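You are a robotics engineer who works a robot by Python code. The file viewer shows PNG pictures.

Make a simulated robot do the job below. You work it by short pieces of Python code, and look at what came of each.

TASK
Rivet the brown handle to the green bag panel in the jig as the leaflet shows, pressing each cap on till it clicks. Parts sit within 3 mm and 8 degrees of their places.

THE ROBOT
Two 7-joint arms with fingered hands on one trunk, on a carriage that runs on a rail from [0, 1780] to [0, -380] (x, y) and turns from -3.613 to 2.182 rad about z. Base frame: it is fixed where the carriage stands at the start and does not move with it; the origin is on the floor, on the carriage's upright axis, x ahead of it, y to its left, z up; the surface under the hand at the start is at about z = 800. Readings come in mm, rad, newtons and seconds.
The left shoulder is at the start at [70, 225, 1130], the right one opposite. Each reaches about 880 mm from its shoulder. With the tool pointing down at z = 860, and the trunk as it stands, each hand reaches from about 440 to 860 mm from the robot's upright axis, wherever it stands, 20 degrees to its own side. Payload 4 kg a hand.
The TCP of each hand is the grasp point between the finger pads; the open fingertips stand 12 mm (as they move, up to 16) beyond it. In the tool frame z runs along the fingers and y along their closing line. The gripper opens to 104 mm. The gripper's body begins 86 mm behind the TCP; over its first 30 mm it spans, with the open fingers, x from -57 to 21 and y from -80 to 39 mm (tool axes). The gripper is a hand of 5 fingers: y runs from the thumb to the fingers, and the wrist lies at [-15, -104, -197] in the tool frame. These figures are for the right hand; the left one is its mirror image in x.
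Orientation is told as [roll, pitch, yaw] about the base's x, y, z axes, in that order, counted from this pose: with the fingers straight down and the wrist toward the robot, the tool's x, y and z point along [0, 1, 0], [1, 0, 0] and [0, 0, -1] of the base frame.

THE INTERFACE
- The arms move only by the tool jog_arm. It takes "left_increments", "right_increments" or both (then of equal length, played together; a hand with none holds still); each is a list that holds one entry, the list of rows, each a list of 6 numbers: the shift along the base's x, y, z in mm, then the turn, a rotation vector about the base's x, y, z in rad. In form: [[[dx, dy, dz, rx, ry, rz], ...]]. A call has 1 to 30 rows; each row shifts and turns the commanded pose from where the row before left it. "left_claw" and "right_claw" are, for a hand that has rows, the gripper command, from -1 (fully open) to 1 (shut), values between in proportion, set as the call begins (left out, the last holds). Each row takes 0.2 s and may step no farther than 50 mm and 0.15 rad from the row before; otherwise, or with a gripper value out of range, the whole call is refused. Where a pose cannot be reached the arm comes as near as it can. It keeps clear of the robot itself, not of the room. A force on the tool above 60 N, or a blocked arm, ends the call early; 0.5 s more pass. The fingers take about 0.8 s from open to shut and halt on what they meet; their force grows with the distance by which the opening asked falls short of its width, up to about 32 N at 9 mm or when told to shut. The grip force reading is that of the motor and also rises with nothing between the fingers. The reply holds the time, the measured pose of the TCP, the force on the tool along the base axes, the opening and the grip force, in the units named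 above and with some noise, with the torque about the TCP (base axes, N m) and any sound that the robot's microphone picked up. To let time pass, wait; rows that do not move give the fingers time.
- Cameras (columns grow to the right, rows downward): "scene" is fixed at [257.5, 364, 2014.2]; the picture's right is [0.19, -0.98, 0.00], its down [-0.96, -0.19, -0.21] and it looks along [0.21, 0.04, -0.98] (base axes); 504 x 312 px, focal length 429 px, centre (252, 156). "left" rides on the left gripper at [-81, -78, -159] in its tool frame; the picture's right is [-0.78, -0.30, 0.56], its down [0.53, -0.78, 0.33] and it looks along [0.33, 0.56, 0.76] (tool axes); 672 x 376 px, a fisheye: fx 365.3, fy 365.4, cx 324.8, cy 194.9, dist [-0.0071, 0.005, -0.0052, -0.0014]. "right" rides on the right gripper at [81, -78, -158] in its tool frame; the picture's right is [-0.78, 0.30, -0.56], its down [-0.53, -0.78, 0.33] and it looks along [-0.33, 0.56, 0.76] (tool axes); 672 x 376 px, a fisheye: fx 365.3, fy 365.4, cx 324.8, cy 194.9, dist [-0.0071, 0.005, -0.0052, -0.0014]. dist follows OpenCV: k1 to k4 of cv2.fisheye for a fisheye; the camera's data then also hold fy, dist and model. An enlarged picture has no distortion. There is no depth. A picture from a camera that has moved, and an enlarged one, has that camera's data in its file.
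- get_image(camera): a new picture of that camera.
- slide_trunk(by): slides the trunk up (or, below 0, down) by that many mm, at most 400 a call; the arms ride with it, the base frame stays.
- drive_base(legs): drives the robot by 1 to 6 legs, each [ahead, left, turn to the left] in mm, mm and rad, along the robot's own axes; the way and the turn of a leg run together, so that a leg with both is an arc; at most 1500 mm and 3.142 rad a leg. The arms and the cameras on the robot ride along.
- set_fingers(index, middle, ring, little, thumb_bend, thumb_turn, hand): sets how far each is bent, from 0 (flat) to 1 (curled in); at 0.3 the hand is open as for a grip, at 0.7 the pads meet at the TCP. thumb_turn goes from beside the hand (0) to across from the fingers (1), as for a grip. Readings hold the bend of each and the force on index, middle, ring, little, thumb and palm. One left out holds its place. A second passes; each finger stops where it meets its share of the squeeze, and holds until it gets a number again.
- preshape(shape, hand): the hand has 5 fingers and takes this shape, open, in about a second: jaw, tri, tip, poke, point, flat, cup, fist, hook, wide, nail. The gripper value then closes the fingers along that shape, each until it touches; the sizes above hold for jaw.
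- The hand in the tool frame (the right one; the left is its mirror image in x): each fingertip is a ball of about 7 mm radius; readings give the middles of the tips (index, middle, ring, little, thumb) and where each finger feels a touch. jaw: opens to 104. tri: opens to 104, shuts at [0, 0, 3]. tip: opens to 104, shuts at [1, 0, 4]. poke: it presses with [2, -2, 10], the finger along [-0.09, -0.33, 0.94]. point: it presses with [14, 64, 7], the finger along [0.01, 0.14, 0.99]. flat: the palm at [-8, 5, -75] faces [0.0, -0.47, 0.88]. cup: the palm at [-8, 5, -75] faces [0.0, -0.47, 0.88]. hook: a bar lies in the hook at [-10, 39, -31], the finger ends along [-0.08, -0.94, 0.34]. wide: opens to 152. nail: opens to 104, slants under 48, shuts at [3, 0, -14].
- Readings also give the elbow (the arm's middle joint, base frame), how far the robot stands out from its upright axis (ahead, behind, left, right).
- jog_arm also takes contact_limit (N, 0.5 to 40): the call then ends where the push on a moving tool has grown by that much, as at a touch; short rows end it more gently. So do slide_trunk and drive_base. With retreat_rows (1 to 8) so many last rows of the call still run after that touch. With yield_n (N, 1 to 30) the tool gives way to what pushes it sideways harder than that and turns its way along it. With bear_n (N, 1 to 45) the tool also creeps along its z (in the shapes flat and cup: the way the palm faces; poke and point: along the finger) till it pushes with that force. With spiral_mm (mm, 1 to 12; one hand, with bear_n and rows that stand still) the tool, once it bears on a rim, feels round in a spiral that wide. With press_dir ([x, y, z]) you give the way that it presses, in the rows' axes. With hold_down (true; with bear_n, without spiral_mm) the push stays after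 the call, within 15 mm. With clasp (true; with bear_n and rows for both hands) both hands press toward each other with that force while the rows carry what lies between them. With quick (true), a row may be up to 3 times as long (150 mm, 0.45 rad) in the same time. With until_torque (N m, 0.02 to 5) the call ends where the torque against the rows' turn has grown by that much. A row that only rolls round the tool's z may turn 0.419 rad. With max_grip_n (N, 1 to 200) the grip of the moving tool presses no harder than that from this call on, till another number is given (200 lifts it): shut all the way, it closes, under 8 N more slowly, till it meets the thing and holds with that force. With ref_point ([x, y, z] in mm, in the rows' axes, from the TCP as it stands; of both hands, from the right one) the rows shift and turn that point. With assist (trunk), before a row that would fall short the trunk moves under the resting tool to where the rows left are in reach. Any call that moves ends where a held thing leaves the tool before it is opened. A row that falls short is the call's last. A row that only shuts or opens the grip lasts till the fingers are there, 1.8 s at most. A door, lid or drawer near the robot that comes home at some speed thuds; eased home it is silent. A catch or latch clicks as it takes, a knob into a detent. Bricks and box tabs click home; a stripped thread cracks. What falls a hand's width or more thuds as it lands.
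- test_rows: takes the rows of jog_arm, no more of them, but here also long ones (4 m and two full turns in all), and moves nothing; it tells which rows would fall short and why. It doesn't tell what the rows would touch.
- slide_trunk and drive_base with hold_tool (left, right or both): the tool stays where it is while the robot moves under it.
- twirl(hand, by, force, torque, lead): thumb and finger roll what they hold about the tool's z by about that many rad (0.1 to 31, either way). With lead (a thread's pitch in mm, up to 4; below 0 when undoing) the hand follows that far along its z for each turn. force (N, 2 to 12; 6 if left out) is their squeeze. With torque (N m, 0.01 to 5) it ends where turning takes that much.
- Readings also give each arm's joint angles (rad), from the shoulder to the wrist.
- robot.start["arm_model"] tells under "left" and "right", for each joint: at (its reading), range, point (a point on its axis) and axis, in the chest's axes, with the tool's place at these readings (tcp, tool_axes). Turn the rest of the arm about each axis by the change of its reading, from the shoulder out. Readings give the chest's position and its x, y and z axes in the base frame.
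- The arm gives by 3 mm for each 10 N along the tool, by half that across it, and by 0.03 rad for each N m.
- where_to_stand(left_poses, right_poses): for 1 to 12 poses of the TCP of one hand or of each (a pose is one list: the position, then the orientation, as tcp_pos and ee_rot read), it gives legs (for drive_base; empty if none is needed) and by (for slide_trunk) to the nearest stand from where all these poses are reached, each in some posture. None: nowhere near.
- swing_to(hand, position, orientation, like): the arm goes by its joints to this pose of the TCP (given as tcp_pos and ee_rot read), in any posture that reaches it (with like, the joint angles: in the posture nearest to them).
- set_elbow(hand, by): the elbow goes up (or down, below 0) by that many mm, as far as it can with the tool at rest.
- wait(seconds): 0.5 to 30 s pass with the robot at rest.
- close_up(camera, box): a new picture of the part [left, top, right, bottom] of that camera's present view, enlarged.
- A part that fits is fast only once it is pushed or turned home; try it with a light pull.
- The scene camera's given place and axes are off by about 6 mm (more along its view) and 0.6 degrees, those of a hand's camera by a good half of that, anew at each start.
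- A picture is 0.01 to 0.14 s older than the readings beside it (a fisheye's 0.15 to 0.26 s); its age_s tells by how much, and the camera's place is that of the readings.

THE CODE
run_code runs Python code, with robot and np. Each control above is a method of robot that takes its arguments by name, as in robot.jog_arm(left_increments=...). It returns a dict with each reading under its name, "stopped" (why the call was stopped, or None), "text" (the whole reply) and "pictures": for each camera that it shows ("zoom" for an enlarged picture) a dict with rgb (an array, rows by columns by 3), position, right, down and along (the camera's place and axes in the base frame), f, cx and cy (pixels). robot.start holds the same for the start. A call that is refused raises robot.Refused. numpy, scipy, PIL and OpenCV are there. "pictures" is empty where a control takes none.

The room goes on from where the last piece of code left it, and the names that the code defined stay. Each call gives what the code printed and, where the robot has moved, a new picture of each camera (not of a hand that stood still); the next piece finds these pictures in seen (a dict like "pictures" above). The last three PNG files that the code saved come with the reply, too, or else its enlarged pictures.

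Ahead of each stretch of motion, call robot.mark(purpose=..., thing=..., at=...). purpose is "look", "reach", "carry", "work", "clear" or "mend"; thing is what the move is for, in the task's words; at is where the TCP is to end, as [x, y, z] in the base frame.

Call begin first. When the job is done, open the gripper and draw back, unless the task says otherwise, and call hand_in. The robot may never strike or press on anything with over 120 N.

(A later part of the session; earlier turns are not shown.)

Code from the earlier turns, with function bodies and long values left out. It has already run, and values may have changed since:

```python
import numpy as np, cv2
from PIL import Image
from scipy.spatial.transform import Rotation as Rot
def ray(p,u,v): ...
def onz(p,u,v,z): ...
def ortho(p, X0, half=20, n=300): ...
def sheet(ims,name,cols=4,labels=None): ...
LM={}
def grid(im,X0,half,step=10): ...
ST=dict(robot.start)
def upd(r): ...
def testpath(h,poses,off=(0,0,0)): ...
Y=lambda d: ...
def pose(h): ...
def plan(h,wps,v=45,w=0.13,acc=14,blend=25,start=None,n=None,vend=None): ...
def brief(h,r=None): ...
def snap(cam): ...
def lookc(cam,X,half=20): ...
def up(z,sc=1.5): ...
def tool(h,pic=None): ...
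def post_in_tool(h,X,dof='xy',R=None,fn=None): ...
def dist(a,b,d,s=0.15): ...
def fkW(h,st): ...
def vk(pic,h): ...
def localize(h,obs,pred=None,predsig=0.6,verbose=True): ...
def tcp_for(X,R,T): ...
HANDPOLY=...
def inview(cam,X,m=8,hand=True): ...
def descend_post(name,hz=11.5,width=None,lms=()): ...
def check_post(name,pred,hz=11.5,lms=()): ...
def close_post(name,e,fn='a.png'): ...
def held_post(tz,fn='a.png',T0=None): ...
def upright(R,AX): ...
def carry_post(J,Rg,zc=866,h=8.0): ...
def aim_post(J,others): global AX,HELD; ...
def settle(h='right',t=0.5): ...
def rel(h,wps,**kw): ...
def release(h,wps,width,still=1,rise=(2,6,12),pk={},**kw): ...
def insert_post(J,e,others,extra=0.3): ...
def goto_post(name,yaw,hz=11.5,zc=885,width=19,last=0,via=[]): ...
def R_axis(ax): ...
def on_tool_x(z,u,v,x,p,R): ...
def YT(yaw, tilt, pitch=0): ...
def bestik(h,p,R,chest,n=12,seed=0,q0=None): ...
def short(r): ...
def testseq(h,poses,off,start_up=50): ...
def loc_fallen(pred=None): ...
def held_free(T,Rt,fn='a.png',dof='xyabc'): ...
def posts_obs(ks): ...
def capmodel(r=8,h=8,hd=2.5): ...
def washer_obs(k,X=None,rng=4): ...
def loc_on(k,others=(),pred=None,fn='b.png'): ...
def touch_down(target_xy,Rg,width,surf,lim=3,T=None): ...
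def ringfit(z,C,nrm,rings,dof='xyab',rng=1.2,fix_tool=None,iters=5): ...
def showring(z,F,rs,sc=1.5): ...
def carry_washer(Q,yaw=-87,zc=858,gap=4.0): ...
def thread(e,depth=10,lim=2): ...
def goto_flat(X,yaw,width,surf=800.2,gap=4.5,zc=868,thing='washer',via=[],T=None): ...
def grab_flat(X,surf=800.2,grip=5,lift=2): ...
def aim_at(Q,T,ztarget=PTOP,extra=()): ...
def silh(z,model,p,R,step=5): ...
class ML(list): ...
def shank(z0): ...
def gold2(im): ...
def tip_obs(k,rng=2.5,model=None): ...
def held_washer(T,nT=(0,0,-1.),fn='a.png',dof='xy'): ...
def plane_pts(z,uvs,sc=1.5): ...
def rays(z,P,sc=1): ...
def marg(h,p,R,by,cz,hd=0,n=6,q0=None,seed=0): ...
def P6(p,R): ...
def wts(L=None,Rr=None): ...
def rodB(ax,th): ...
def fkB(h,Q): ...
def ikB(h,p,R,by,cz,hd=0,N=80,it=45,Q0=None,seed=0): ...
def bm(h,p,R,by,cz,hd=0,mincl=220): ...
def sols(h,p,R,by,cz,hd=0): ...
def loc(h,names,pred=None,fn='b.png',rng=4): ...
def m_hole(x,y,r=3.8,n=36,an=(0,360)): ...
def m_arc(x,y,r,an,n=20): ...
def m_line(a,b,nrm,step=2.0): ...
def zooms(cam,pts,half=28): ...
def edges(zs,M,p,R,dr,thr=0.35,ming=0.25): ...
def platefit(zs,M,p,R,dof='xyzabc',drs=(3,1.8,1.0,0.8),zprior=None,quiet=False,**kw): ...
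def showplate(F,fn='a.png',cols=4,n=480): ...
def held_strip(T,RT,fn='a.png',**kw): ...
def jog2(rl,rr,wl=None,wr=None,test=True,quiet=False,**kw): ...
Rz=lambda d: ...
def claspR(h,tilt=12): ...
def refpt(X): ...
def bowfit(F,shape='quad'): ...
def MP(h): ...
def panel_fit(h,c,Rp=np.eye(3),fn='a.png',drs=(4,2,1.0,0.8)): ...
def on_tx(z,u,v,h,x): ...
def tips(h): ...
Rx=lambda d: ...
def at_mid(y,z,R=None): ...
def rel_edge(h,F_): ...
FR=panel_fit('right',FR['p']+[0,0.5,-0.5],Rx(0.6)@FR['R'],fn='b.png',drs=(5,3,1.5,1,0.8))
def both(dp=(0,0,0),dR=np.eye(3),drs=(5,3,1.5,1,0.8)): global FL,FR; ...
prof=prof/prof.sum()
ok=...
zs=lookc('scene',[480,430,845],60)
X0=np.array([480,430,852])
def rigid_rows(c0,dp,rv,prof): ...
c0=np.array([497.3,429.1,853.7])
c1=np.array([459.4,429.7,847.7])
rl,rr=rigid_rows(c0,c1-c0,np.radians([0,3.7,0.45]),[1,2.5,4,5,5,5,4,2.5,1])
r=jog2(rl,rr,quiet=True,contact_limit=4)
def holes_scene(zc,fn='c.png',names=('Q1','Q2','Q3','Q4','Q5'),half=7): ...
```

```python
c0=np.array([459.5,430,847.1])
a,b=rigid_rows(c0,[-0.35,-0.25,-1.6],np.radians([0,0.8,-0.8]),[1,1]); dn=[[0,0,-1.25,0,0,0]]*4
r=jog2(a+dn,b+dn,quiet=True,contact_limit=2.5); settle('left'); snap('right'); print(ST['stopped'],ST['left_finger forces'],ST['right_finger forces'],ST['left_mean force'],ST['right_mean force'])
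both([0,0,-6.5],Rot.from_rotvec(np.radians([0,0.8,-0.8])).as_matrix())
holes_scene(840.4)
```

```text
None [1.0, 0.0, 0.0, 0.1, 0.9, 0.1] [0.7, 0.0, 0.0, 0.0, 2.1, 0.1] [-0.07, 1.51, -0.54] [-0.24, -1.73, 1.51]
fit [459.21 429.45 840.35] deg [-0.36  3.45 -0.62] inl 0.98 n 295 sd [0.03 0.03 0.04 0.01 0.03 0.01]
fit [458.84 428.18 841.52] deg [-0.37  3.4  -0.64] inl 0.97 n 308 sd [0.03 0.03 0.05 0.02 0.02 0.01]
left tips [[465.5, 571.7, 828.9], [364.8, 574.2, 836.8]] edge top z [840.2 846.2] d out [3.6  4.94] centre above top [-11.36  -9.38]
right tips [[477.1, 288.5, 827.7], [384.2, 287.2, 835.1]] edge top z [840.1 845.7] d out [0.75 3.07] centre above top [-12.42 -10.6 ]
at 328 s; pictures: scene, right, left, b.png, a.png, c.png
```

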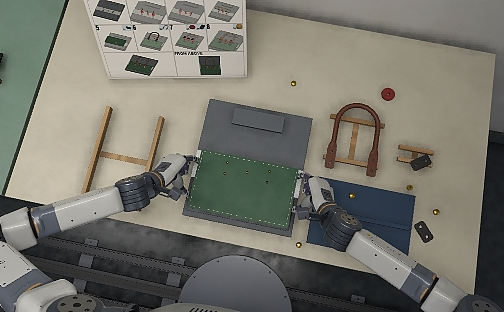

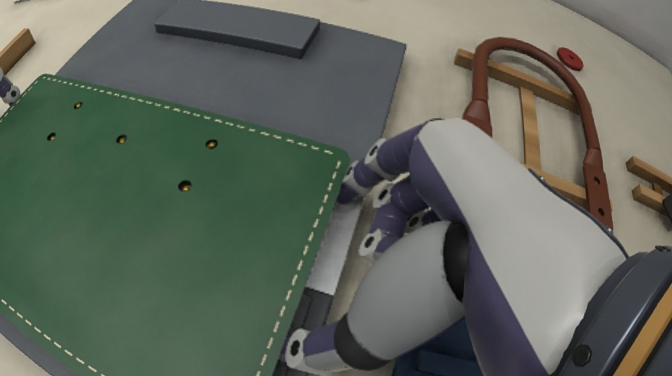

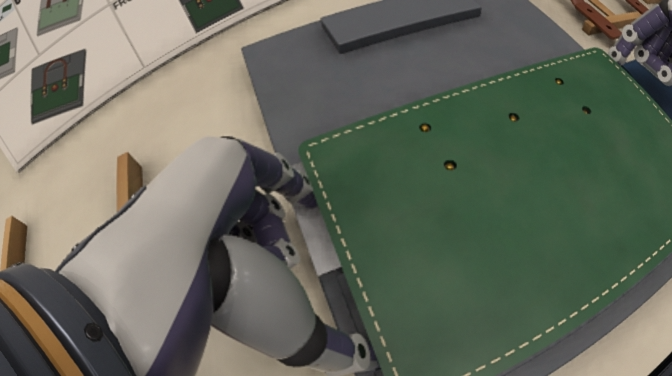

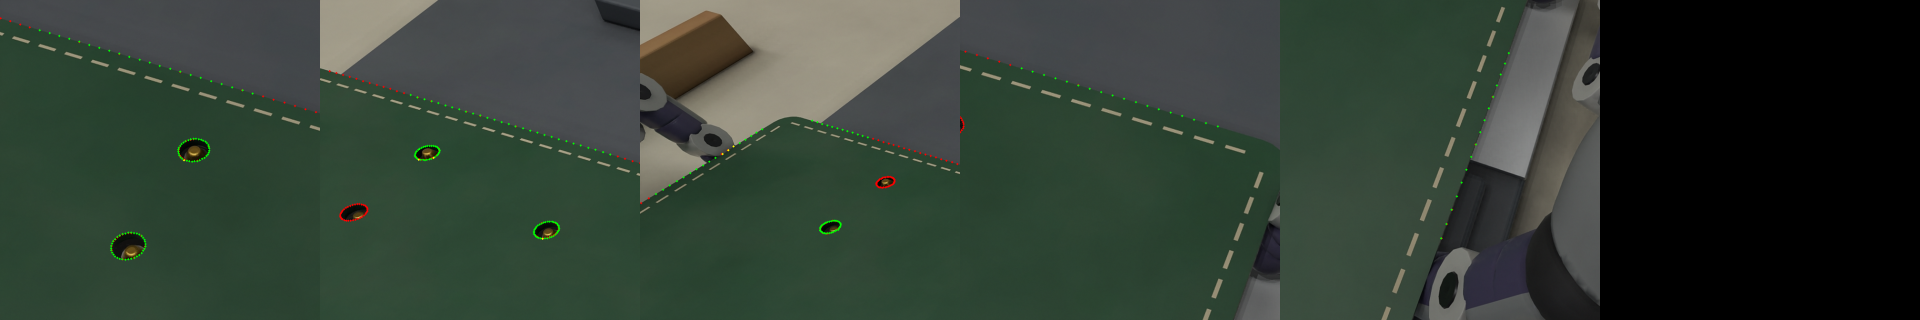

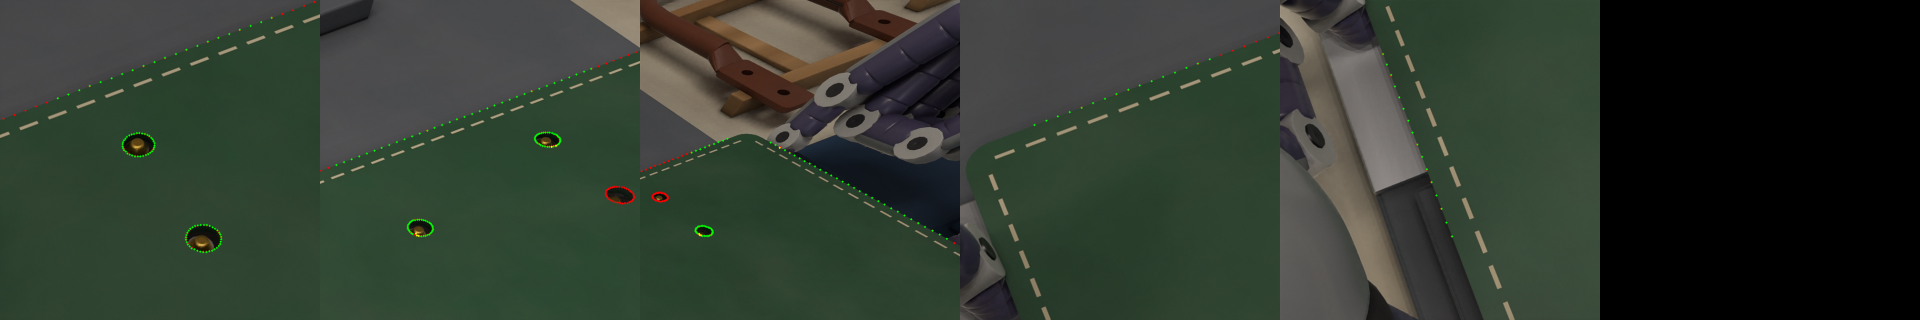

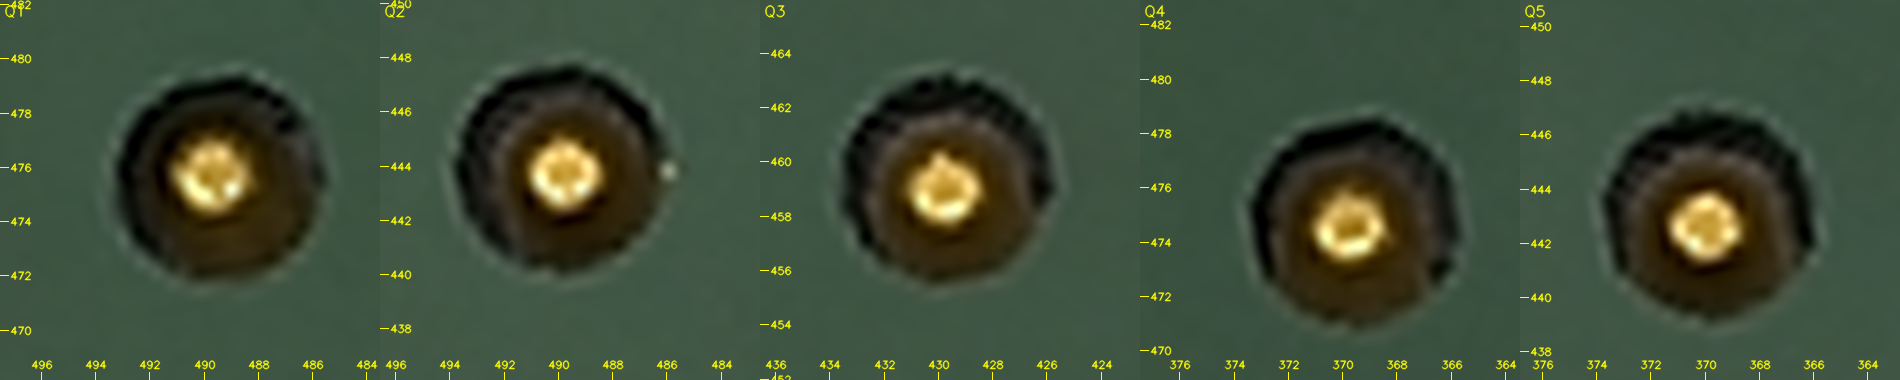

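```python
robot.mark(purpose='clear',thing='green panel',at=[432,272,832])
rl=[[0,0.7,-0.5,0,0,0]]*2+[[0,0.7,0,0,0,0]]*5+[[0,1.2,0,0,0,0],[0,2,0,0,0,0],[0,2,0,0,0,0],[0,2,0,0,0,0]]
rr=[[0,-0.4,0,0,0,0]]*2+[[0,-0.6,0,0,0,0]]*3+[[0,-0.9,0,0,0,0]]*3+[[0,-1.5,0,0,0,0],[0,-2,0,0,0,0],[0,-2.5,0,0,0,0]]
r=jog2(rl,rr); settle('left'); snap('right')
FR['R']=Rz(-0.5); FR['p']=np.array([459.2,429.5,828.3]); both()
zs=lookc('scene',[440,430,830],100); X0=np.array([430,430,828.3]); Image.fromarray(grid(ortho(zs,X0,160,1000),X0,160,20)).save('c.png')
```

```text
left t 331.0 p [417.7, 586.1, 834.6] rpy [-0.44, 0.074, -0.019] F [0.2, 1.1, -0.5] w 86.8 g 0.0 ff [0.0, 0.1, 0.1, 0.1, 0.0, 0.0] idx [ 0.7 50.4  3.7] th [  1.4 -51.6   2.7] stop None
right t 331.0 p [431.4, 273.4, 834.1] rpy [0.526, 0.064, -0.005] F [0.2, -0.1, 0.5] w 76.1 g 0.1 ff [0.1, 0.0, 0.0, 0.0, 0.0, 0.0] idx [ 0.8 48.3  3.5] th [ -0.2 -48.1   3.3] stop None
   > left joints allow a turn about the tool's z of: [5.76, -2.269]
   > right joints allow a turn about the tool's z of: [2.269, -5.76]
fit [458.71 430.88 827.29] deg [ 0.14 -0.16 -1.22] inl 0.74 n 296 sd [0.04 0.05 0.07 0.02 0.05 0.02]
fit [459.95 430.46 828.83] deg [ 0.13  0.09 -1.2 ] inl 0.77 n 311 sd [0.04 0.04 0.06 0.02 0.02 0.02]
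left tips [[466.9, 584.8, 828.3], [365.3, 588.1, 836.4]] edge top z [829.1 829.3] d out [14.42 15.62] centre above top [-0.88  7.06]
right tips [[476.3, 276.3, 827.2], [382.1, 276.6, 833.4]] edge top z [827.  826.7] d out [14.15 15.88] centre above top [0.22 6.64]
at 331 s; pictures: scene, right, left, b.png, a.png, c.png
```

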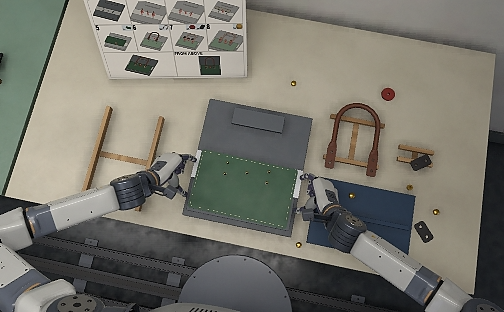

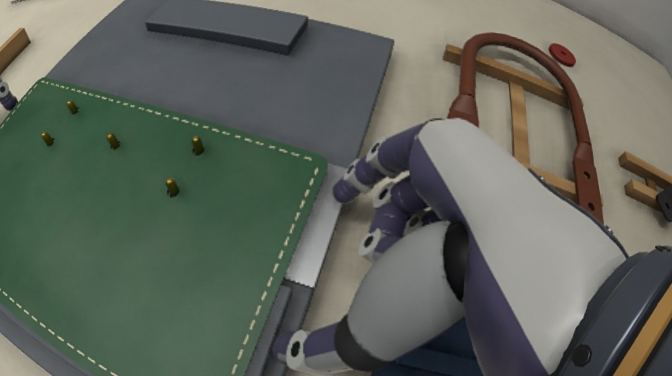

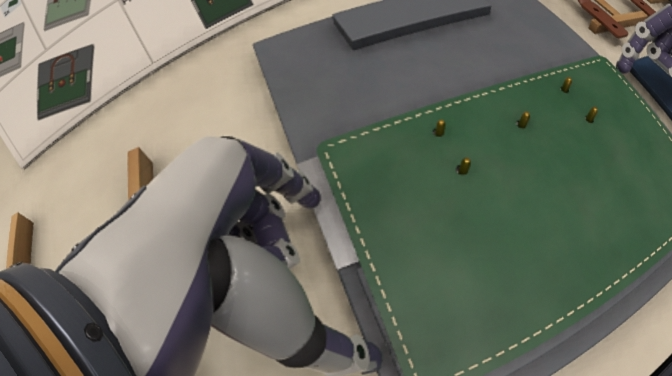

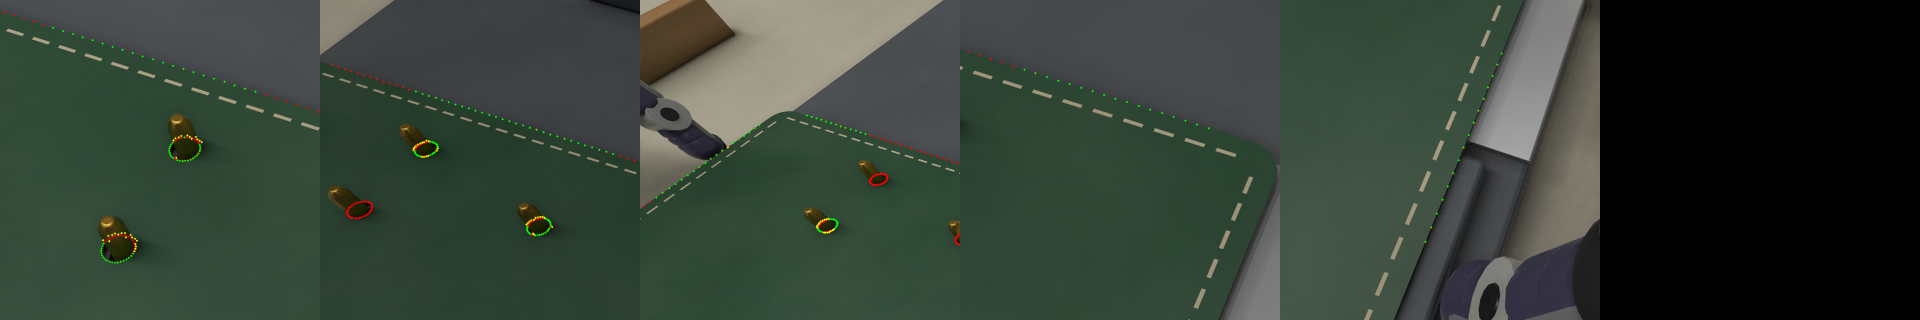

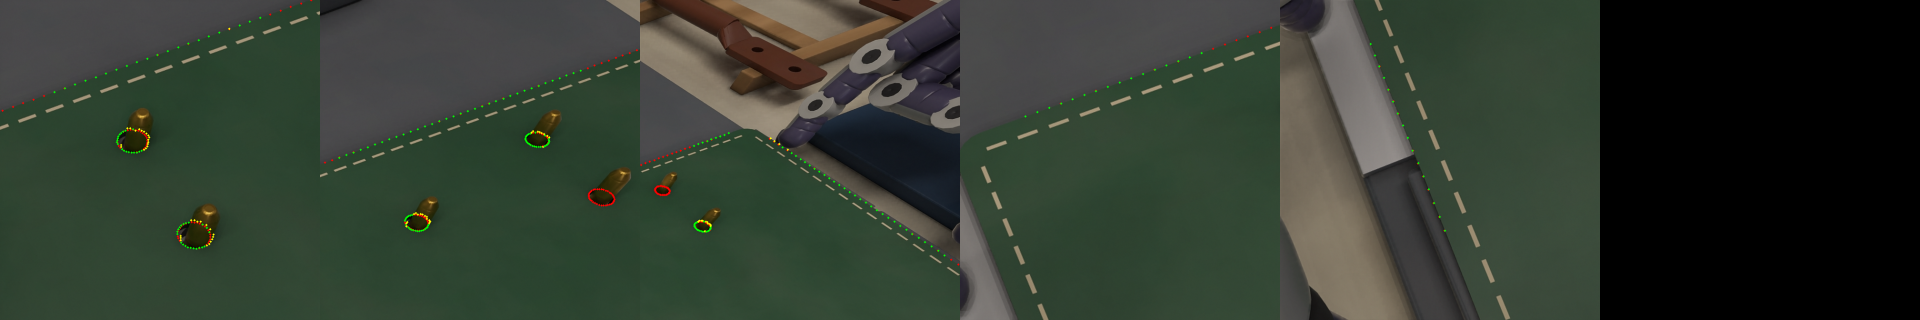

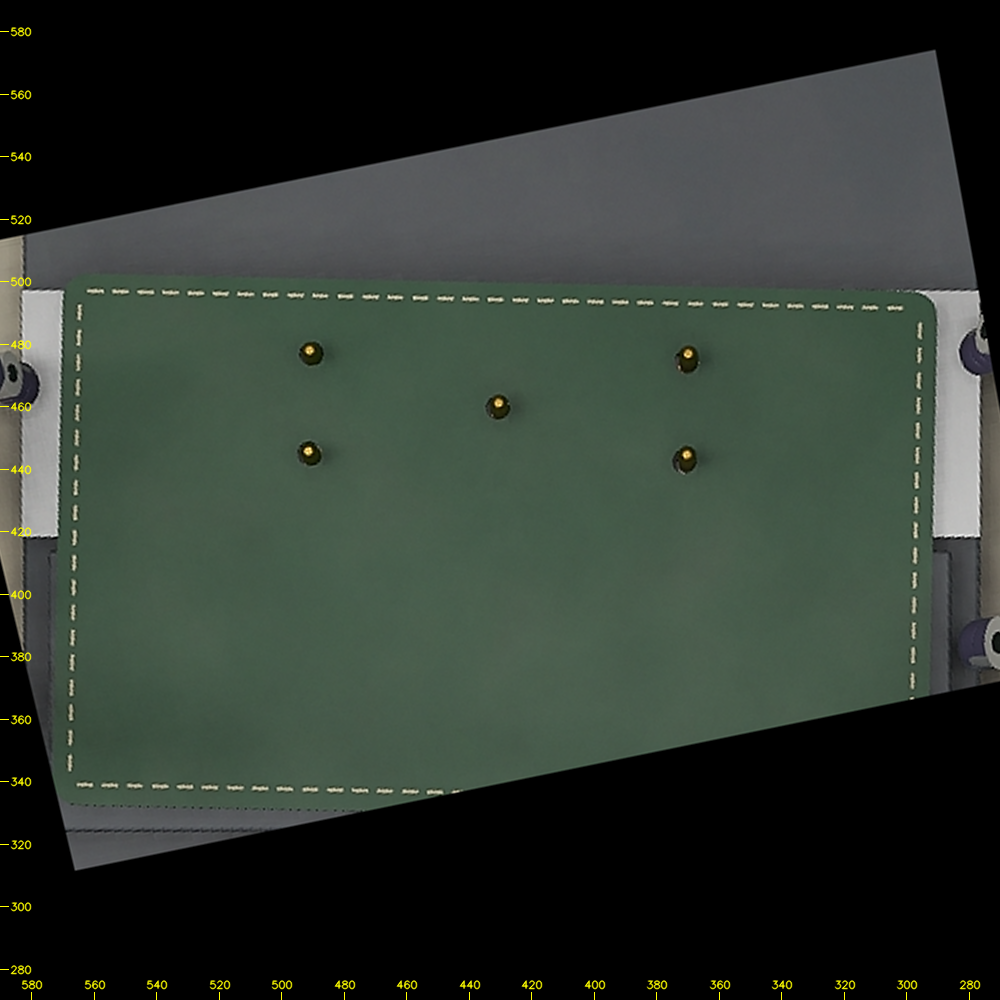

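```python
zs=lookc('scene',[625,146,820],95); X0=np.array([625,146,819.]); Image.fromarray(grid(ortho(zs,X0,115,1150),X0,115,10)).save('a.png')
zl=lookc('left',[590,190,820],60); Image.fromarray(up(zl,1.5)).save('b.png')
zr=lookc('right',[620,160,820],100); Image.fromarray(up(zr,1.5)).save('c.png')
print({k:LM[k] for k in LM if k[0] in 'HC'})
```

```text
{'H1': array([570.06, 205.33, 817.05]), 'H2': array([538.06, 205.36, 817.05]), 'H3': array([569.95,  85.41, 817.03]), 'H4': array([538.04,  85.42, 817.03]), 'C5': array([514.84, -30.22, 808.93])}
at 331 s; pictures: a.png, b.png, c.png
```

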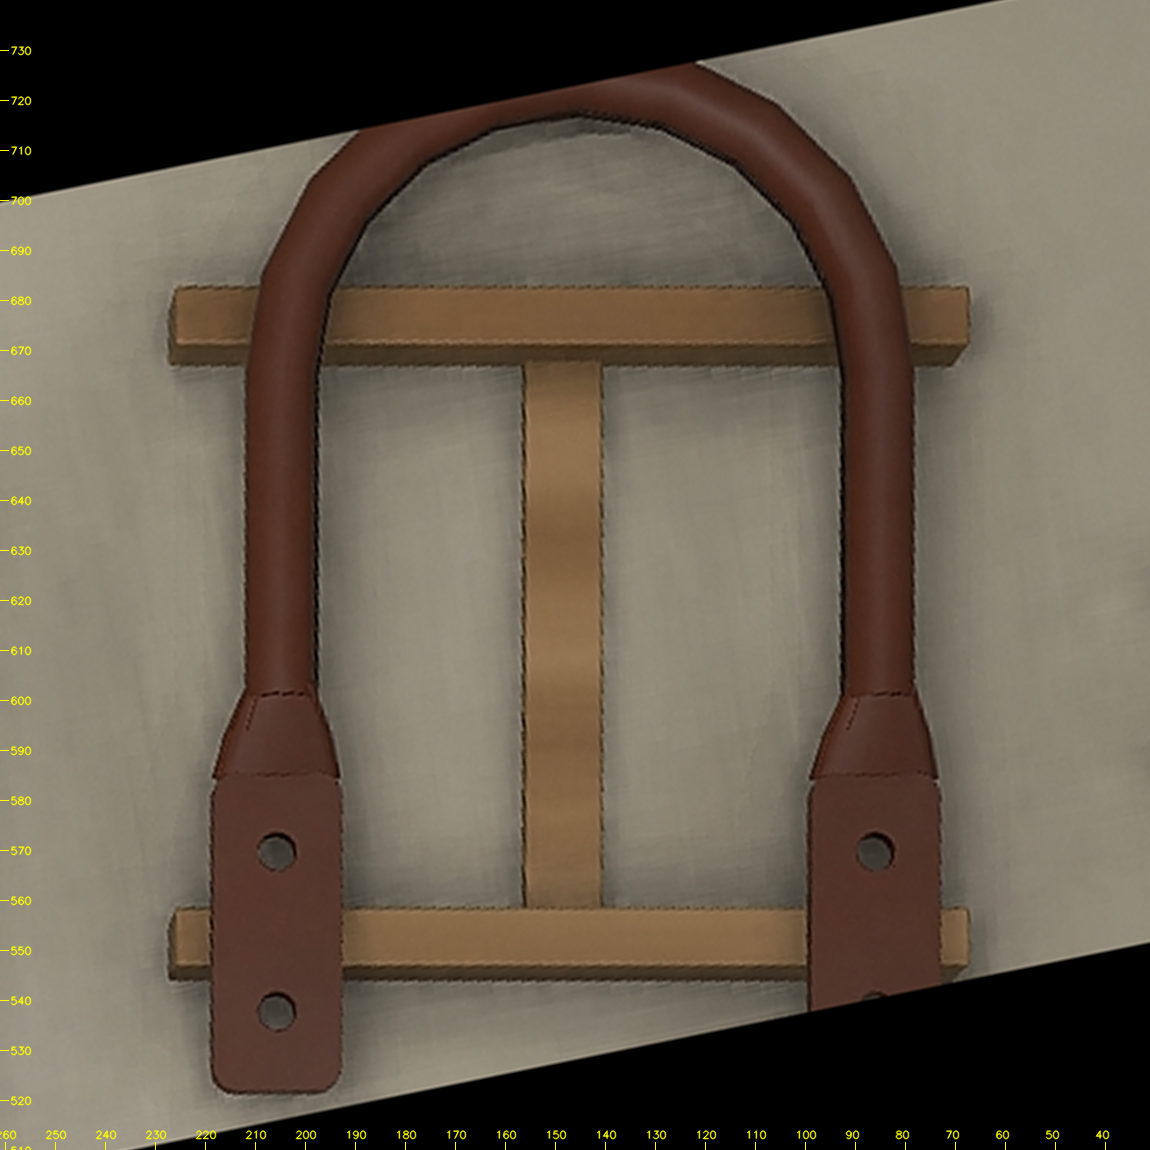

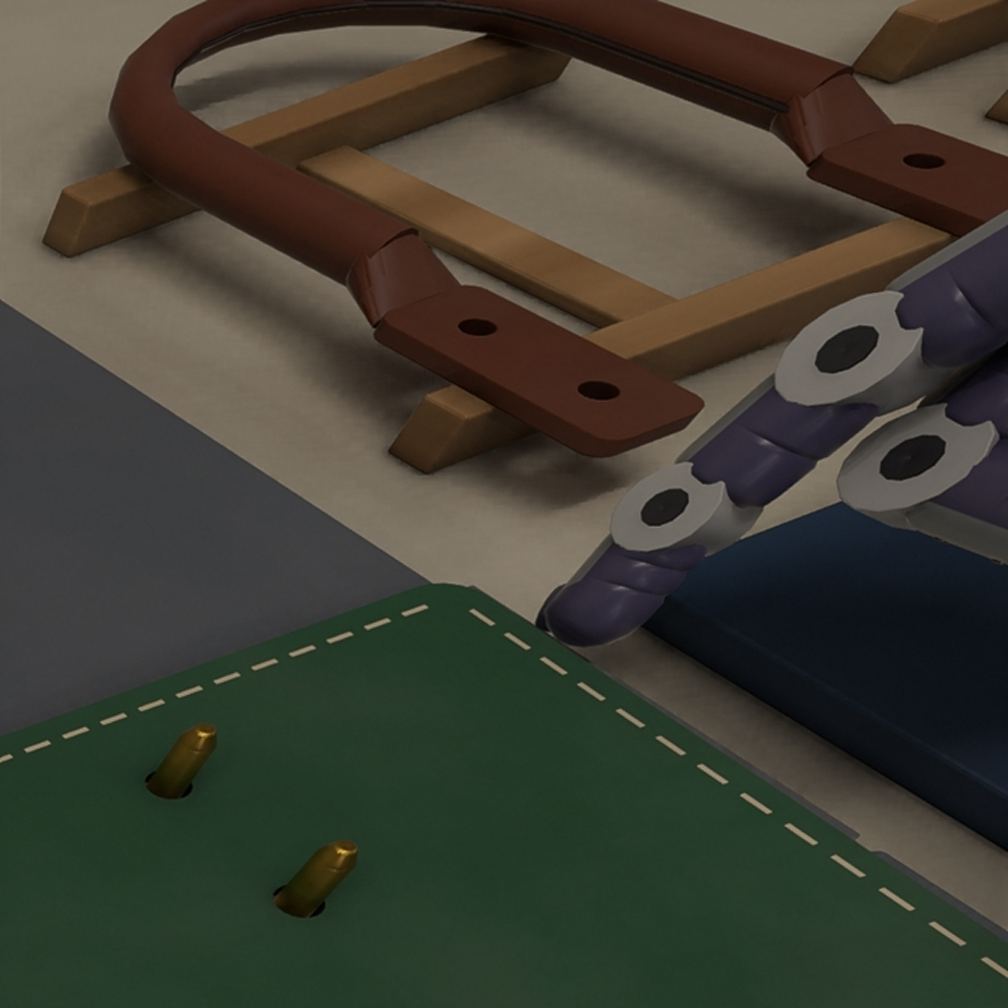

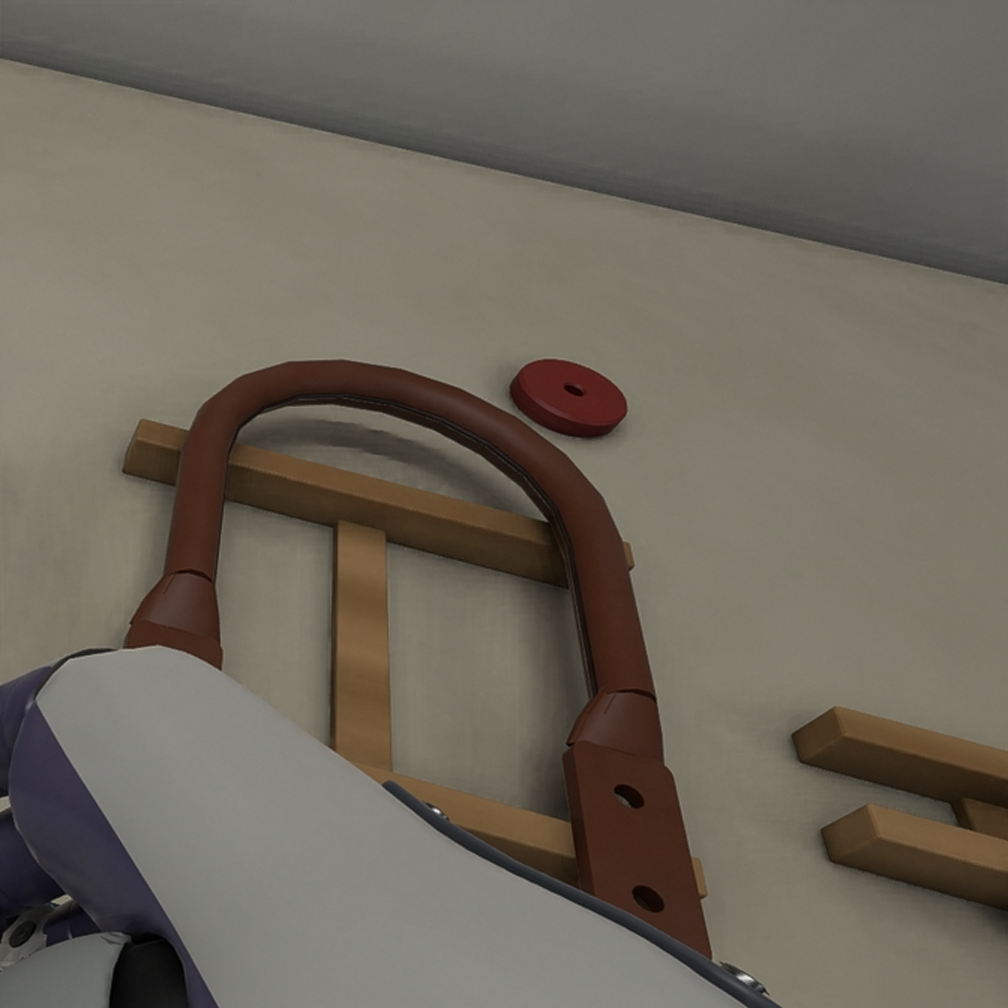

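```python
def ony(z,u,v,y,sc=1.5):
    o,d=ray(z,u/sc,v/sc); return o+d*(y-o[1])/d[1]
def tang(z,u,v,y,sc=1.5):
    o,d=ray(z,u/sc,v/sc); n=np.cross(d,[1,0,0]); n/=np.linalg.norm(n); return o,n
for a,b in(((300,174),(270,247)),((380,218),(335,280))):
    A,B=ony(zl,*a,205.4),ony(zl,*b,205.4); o,d=ray(zl,a[0]/1.5,a[1]/1.5); print('tube',A,B,(A[2]+B[2])/2,'dia',(A[2]-B[2])*abs(d[1])/np.hypot(d[1],d[2]))
print('holes',onz(zl,477/1.5,327/1.5,817.05),onz(zl,598/1.5,390/1.5,817.05))
print('tab edge',ony(zl,480,379,218.4),ony(zl,476,396,218.4),ony(zl,570,427,218.4),ony(zl,565,445,218.4))
z4=lookc('left',[545,215,815],20); Image.fromarray(up(z4,1.5)).save('a.png')
z5=lookc('left',[600,400,828],50); Image.fromarray(up(z5,1.5)).save('b.png')
ch=np.array(ST['chest position']); print(ch)
for yaw in(90,-90):
    for p_ in([645,145.4,826],[645,145.4,870],[550,430,870],[550,430,842]):
        Q,mg,cl,P=ikB('right',p_,Y(yaw),ch[1],ch[2],N=40); print(yaw,p_,Q[:1].round(2),mg[:1].round(2),P[:1,3].round())
t=testpath('right',[([470,250,880],YT(10,15)),([645,145,900],Y(90)),([645,145.4,826],Y(90)),([645,145.4,870],Y(90)),([550,430,870],Y(90)),([550,430,842],Y(90))]); print(short(t))
```

```text
tube [632.56 205.4  827.47] [630.25 205.4  812.14] 819.800989631616 dia 13.6426037611623
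tube [606.84 205.4  826.75] [608.89 205.4  812.5 ] 819.6262416555844 dia 12.672737093718835
holes [570.57 205.07 817.05] [538.74 204.91 817.05]
tab edge [555.15 218.4  816.43] [553.54 218.4  813.4 ] [531.87 218.4  816.64] [530.22 218.4  813.5 ]
[   0.1  395.3 1293.4]
90 [645, 145.4, 826] [[1.16 0.14 1.87 0.12 2.02 1.39 1.09]] [0.09] [[ 374.  104. 1154.]]
90 [645, 145.4, 870] [[ 0.97  0.36 -0.6   0.56 -1.8   1.47  1.47]] [0.53] [[ 346.   60. 1127.]]
90 [550, 430, 870] [[ 1.03  0.3  -1.38  1.21  1.56 -0.94 -0.86]] [0.7] [[ 356.   90. 1127.]]
90 [550, 430, 842] [[ 0.98  0.27 -1.36  1.14  1.55 -0.92 -0.93]] [0.67] [[ 349.  100. 1112.]]
-90 [645, 145.4, 826] [[ 1.24  0.23 -1.91  0.77 -2.04  1.47 -0.82]] [0.54] [[ 386.  113. 1179.]]
-90 [645, 145.4, 870] [[ 1.34  0.29 -1.94  0.92 -1.98  1.53 -0.78]] [0.48] [[ 391.   92. 1212.]]
-90 [550, 430, 870] [[ 1.23 -0.28 -1.84  0.71  1.16 -1.79  2.65]] [0.12] [[ 371.  284. 1180.]]
-90 [550, 430, 842] [[ 1.01 -0.32 -1.4   0.59  0.61 -1.85  2.51]] [0.08] [[ 340.  296. 1129.]]
every row is in reach
at 331 s; pictures: scene, a.png, b.png
```

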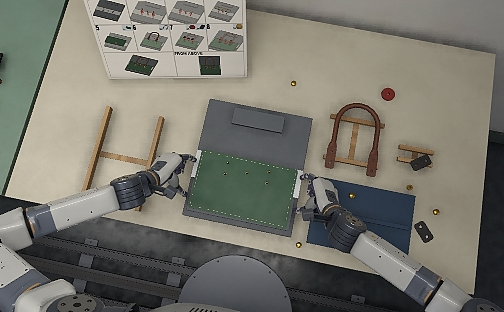

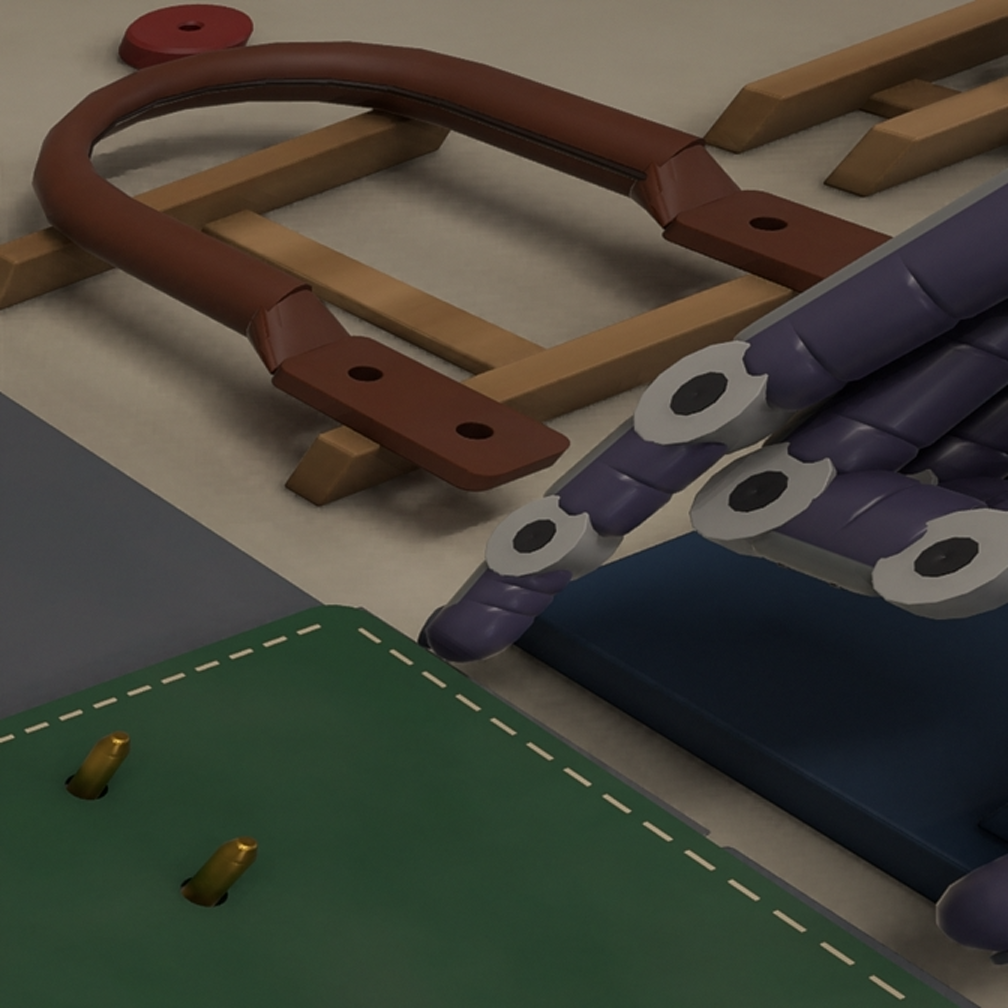

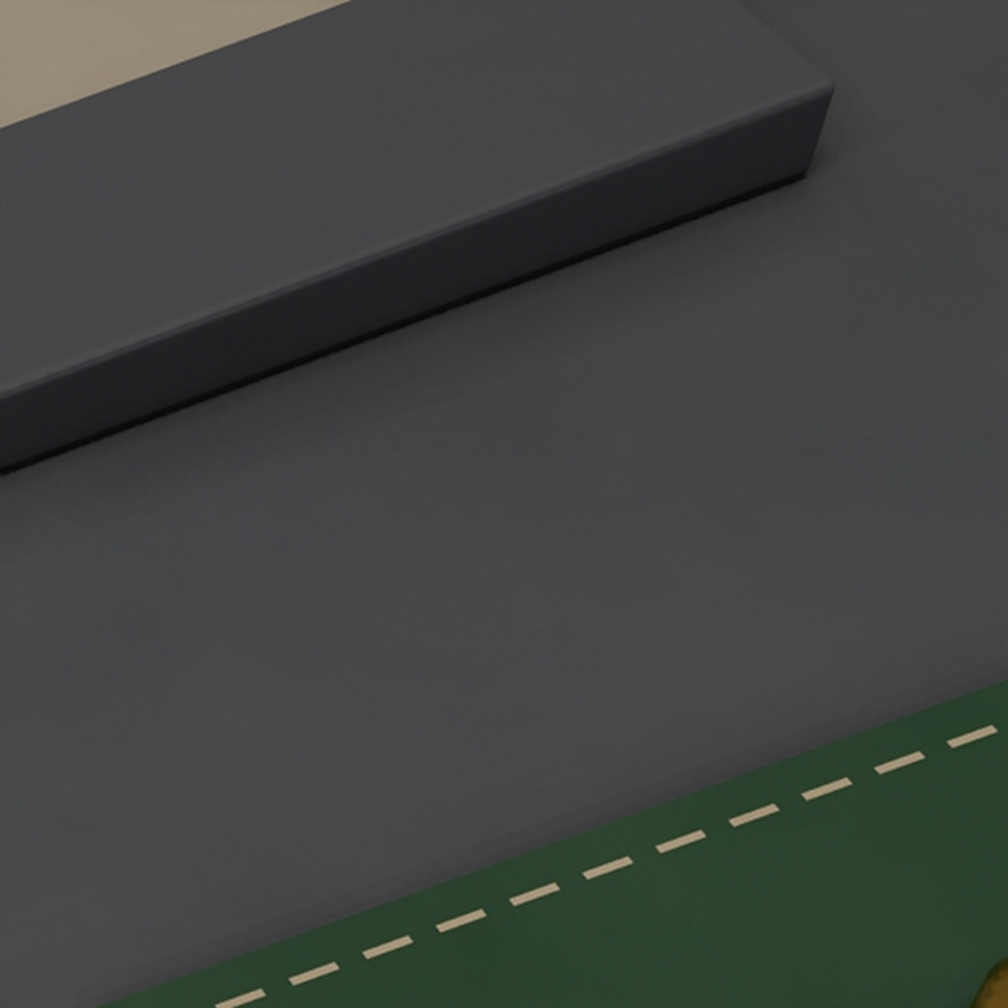

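```python
KEY={'handle':([635,145,807],Y(90)),'handleJ':([540,430,825],Y(90)),'disc':([777,71,793],Y(0)),'discJ':([459,430,824],Y(10)),
 'pl1':([595,-45,808],Y(36)),'pl2':([402,-85,793],Y(126)),'plJ1':([459,490,826],Y(90)),'plJ2':([459,370,826],Y(90)),
 'C1':([760,355,808],Y(20)),'C2':([459,128,815],Y(45)),'C3':([293,252,808],Y(90)),'C4':([461,-112,808],Y(20)),'Q2':([443,490,845],Y(60)),'Q5':([443,370,845],Y(60))}
def bmn(p,R,by,cz):
    Q,mg,cl,P=ikB('right',p,R,by,cz,N=24,it=35,Q0=np.array([[0.6,0.7,-1.3,1.6,0.5,-0.9,1.0]])+np.random.default_rng(0).normal(0,0.45,(24,7)))
    k=(cl>215)&(P[:,3,2]>950)&(Q[:,5]<0.3)&(Q[:,4]>-1.2)
    return (mg[k][0],Q[k][0]) if k.any() else (-1,None)
print(' '*10,' '.join('%7s'%k for k in KEY))
for cz in(1130,1190,1250):
    for by in(120,200,280,395):
        print('%5d %4d'%(cz,by),' '.join('%7.2f'%bmn(*KEY[k],by,cz)[0] for k in KEY))
```

```text
handle handleJ    disc   discJ     pl1     pl2    plJ1    plJ2      C1      C2      C3      C4      Q2      Q5
 1130  120    0.60   -1.00    0.46   -1.00    0.82    0.68   -1.00    0.28   -1.00    0.46    0.43    0.29   -1.00    0.29
 1130  200    0.78    0.24    0.66    0.16    0.86    0.69    0.15    0.52   -1.00    0.38    0.26    0.37    0.17    0.53
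 1130  280    0.84    0.49    0.81    0.39    0.95    0.58    0.40    0.75    0.14    0.35    0.14    0.51    0.41    0.58
 1130  395    0.73    0.80    0.71    0.49    1.10    0.41    0.73    0.66    0.56    0.43    0.09    0.80    0.59    0.40
 1190  120    0.54   -1.00    0.34   -1.00    0.90    0.77   -1.00    0.26   -1.00    0.55    0.52    0.38   -1.00    0.29
 1190  200    0.73    0.20    0.58    0.16    0.94    0.77    0.13    0.50   -1.00    0.46    0.36    0.46    0.17    0.53
 1190  280    0.87    0.46    0.65    0.40    1.04    0.67    0.39    0.73   -1.00    0.44    0.24    0.60    0.41    0.64
 1190  395    0.75    0.77    0.53    0.57    1.14    0.50    0.72    0.74    0.50    0.52    0.20    0.89    0.65    0.47
 1250  120    0.43   -1.00   -1.00   -1.00    1.02    0.90   -1.00    0.23   -1.00    0.66    0.64    0.51   -1.00    0.28
 1250  200    0.63    0.12    0.13    0.15    1.06    0.84    0.08    0.48   -1.00    0.58    0.48    0.58    0.15    0.52
 1250  280    0.70    0.41    0.33    0.39    1.16    0.74    0.36    0.70   -1.00    0.56    0.38    0.72    0.40    0.74
 1250  395    0.55    0.72   -1.00    0.63    1.04    0.56    0.69    0.84    0.24    0.64    0.34    1.01    0.73    0.57
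at 331 s; pictures: none, as the robot has not moved
```

```python
pl,Rl=pose('left'); pr,Rr=pose('right')
rl=plan('left',[(pl+[0,6,25],None),([440,705,905],YT(0,-25))],v=25,acc=7,blend=15)
rr=plan('right',[(pr+[0,-6,28],None),([635,145.4,950],Y(90))],v=40,acc=8,blend=20,w=0.14); print(len(rl),len(rr))
robot.mark(purpose='reach',thing='brown handle',at=[635,145.4,808])
r=jog2(rl,rr,wl=104,wr=104)
upd(robot.preshape(shape='wide',hand='right'))
r=upd(robot.slide_trunk(by=-100,hold_tool='left')); brief('right',r); settle('right'); snap('left')
print(ST['chest position'],ST['right_joint angles'],ST['right_fingertips'],ST['left_tcp_pos'])
HN=['H1','H2','H3','H4']; HANDPOLY.pop('right',None)
p,R=loc('right',HN); print(p+np.array(ST['right_fingertips'])@R.T)
```

```text
10 18
left t 335.5 p [438.6, 705.7, 904.4] rpy [-0.441, 0.002, 0.001] F [0.0, 0.4, -0.2] w 97.4 g 0.1 ff [0.0, 0.0, 0.1, 0.1, 0.1, 0.0] idx [-0.2 57.5  1.8] th [ -0.3 -60.4   1.3] stop None
right t 335.5 p [634.1, 144.9, 949.6] rpy [0.003, 0.002, 1.566] F [-0.3, 0.3, -0.2] w 98.8 g 0.1 ff [0.0, 0.0, 0.1, 0.0, 0.0, 0.0] idx [ 0.1 57.9  2.2] th [ -0.1 -60.3   1.9] stop None
   > left joints allow a turn about the tool's z of: [0.0, -2.443]
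   > right joints allow a turn about the tool's z of: [0.873, -0.524]
right t 338.8 p [634.9, 145.6, 852.1] rpy [0.004, 0.001, 1.562] F [0.0, -0.4, -0.2] w 151.4 g 0.0 ff [0.0, 0.0, 0.0, 0.0, 0.1, 0.0] idx [  5.4  81.1 -13.6] th [ -0.8 -83.1 -15.9] stop None
[0.1, 396.9, 1193.1] [1.347, 0.651, -1.621, 0.904, 2.213, -1.211, -1.513] [[5.4, 81.1, -13.6], [-12.2, 81.7, -13.3], [-27.8, 83.2, -16.1], [-46.1, 77.7, -37.9], [-0.8, -83.1, -15.9]] [438.2, 706.1, 904.7]
H1 [572.01 205.18 817.05] d [ 1.94 -0.15] r 4.04 inl 0.88
H2 [539.95 205.25 817.05] d [ 1.88 -0.11] r 4.06 inl 0.81
H3 [571.86  85.03 817.03] d [ 1.91 -0.39] r 4.07 inl 0.9
H4 [539.85  85.04 817.03] d [ 1.81 -0.37] r 4.08 inl 0.83
loc [632.47 145.96 850.65] [   3.94    2.43 1564.31] corr [-1.81  0.27 -0.44] sd [0.25 0.24 0.26] res [0.03, 0.04, 0.02, 0.01] 
[[627.65 227.13 864.07]
 [645.25 227.61 863.7 ]
 [660.88 229.02 866.44]
 [679.23 223.45 888.18]
 [632.8   62.89 866.75]]
at 341 s; pictures: scene, right, left, b.png
```

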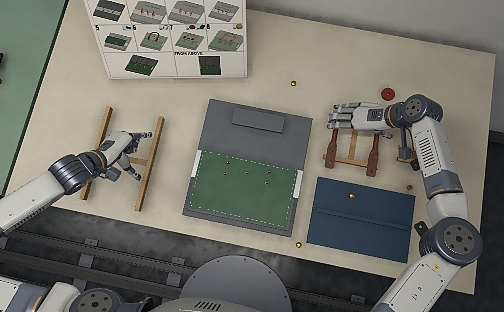

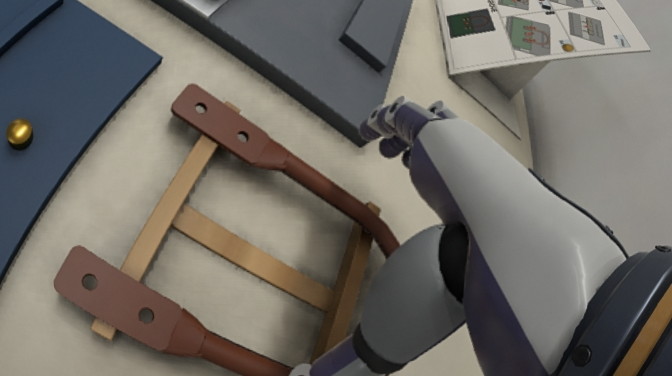

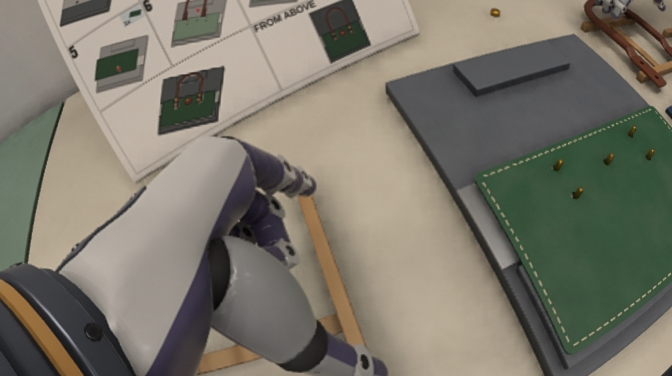

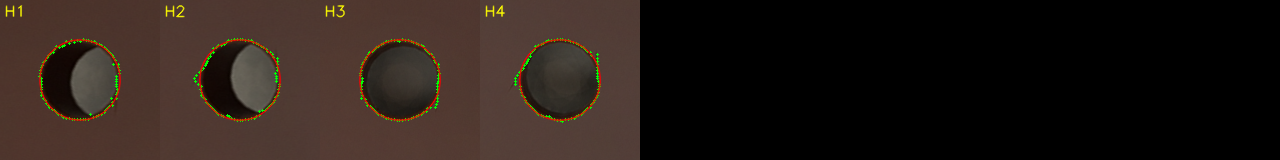

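```python
p,R=tool('right'); f=np.array(ST['right_fingertips'])
za=lookc('right',p+R@[5,72,-30],30); zb=lookc('right',p+R@[5,-70,-35],25); zc=lookc('left',p+[0,0,20],100); zd=lookc('scene',p+[0,0,30],70)
sheet([za['rgb'],zb['rgb'],zc['rgb']],'a.png',3); Image.fromarray(up(zd,2)).save('b.png'); print(za['rgb'].shape,zb['rgb'].shape,zc['rgb'].shape,ST['right_bend'])
```

```text
(672, 672, 3) (672, 672, 3) (672, 672, 3) [0.14, 0.16, 0.13, 0.0, 0.0, 1.0]
at 344 s; pictures: b.png
```

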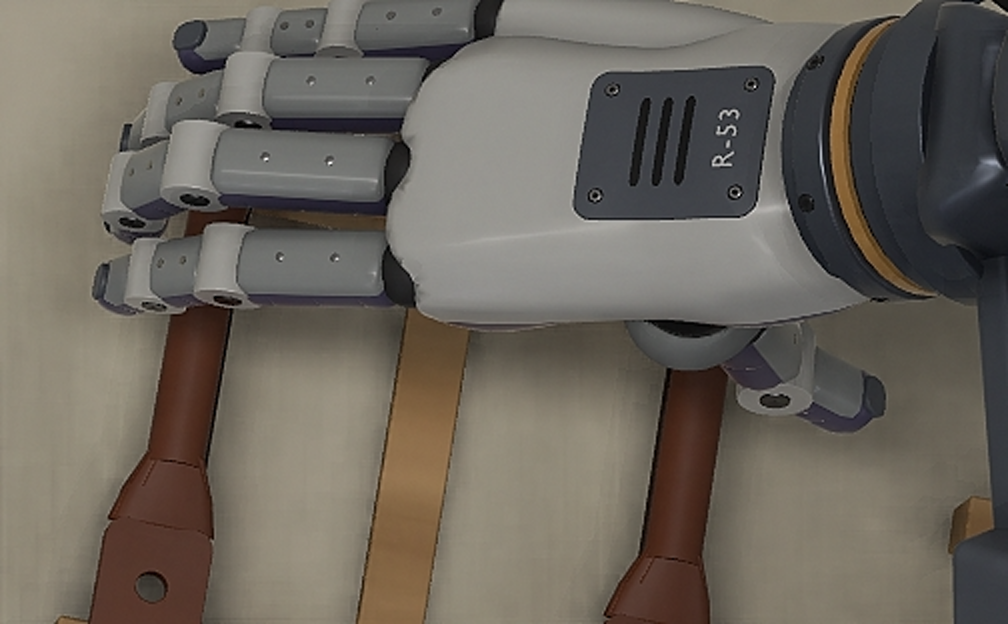

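```python
sheet([cv2.resize(z_['rgb'],(640,640)) for z_ in(za,zb,zc)],'a.png',3)
for nm,u,v,x in(('idx DIP',152,303,13.5),('idx PIP',227,298,14.5),('mid DIP',131,221,-4),('mid PIP',194,196,-3),('th IP',772,400,8.5),('th tip',848,403,-0.8)):
    print(nm,on_tx(zd,u/2,v/2,'right',x))
```

```text
idx DIP [ 13.5  78.3 -30.1]
idx PIP [ 14.5   63.99 -47.46]
mid DIP [ -4.    86.61 -32.68]
mid PIP [ -3.    76.94 -61.08]
th IP [  8.5  -62.86 -33.74]
th tip [ -0.8  -84.84 -14.24]
at 344 s; pictures: a.png
```

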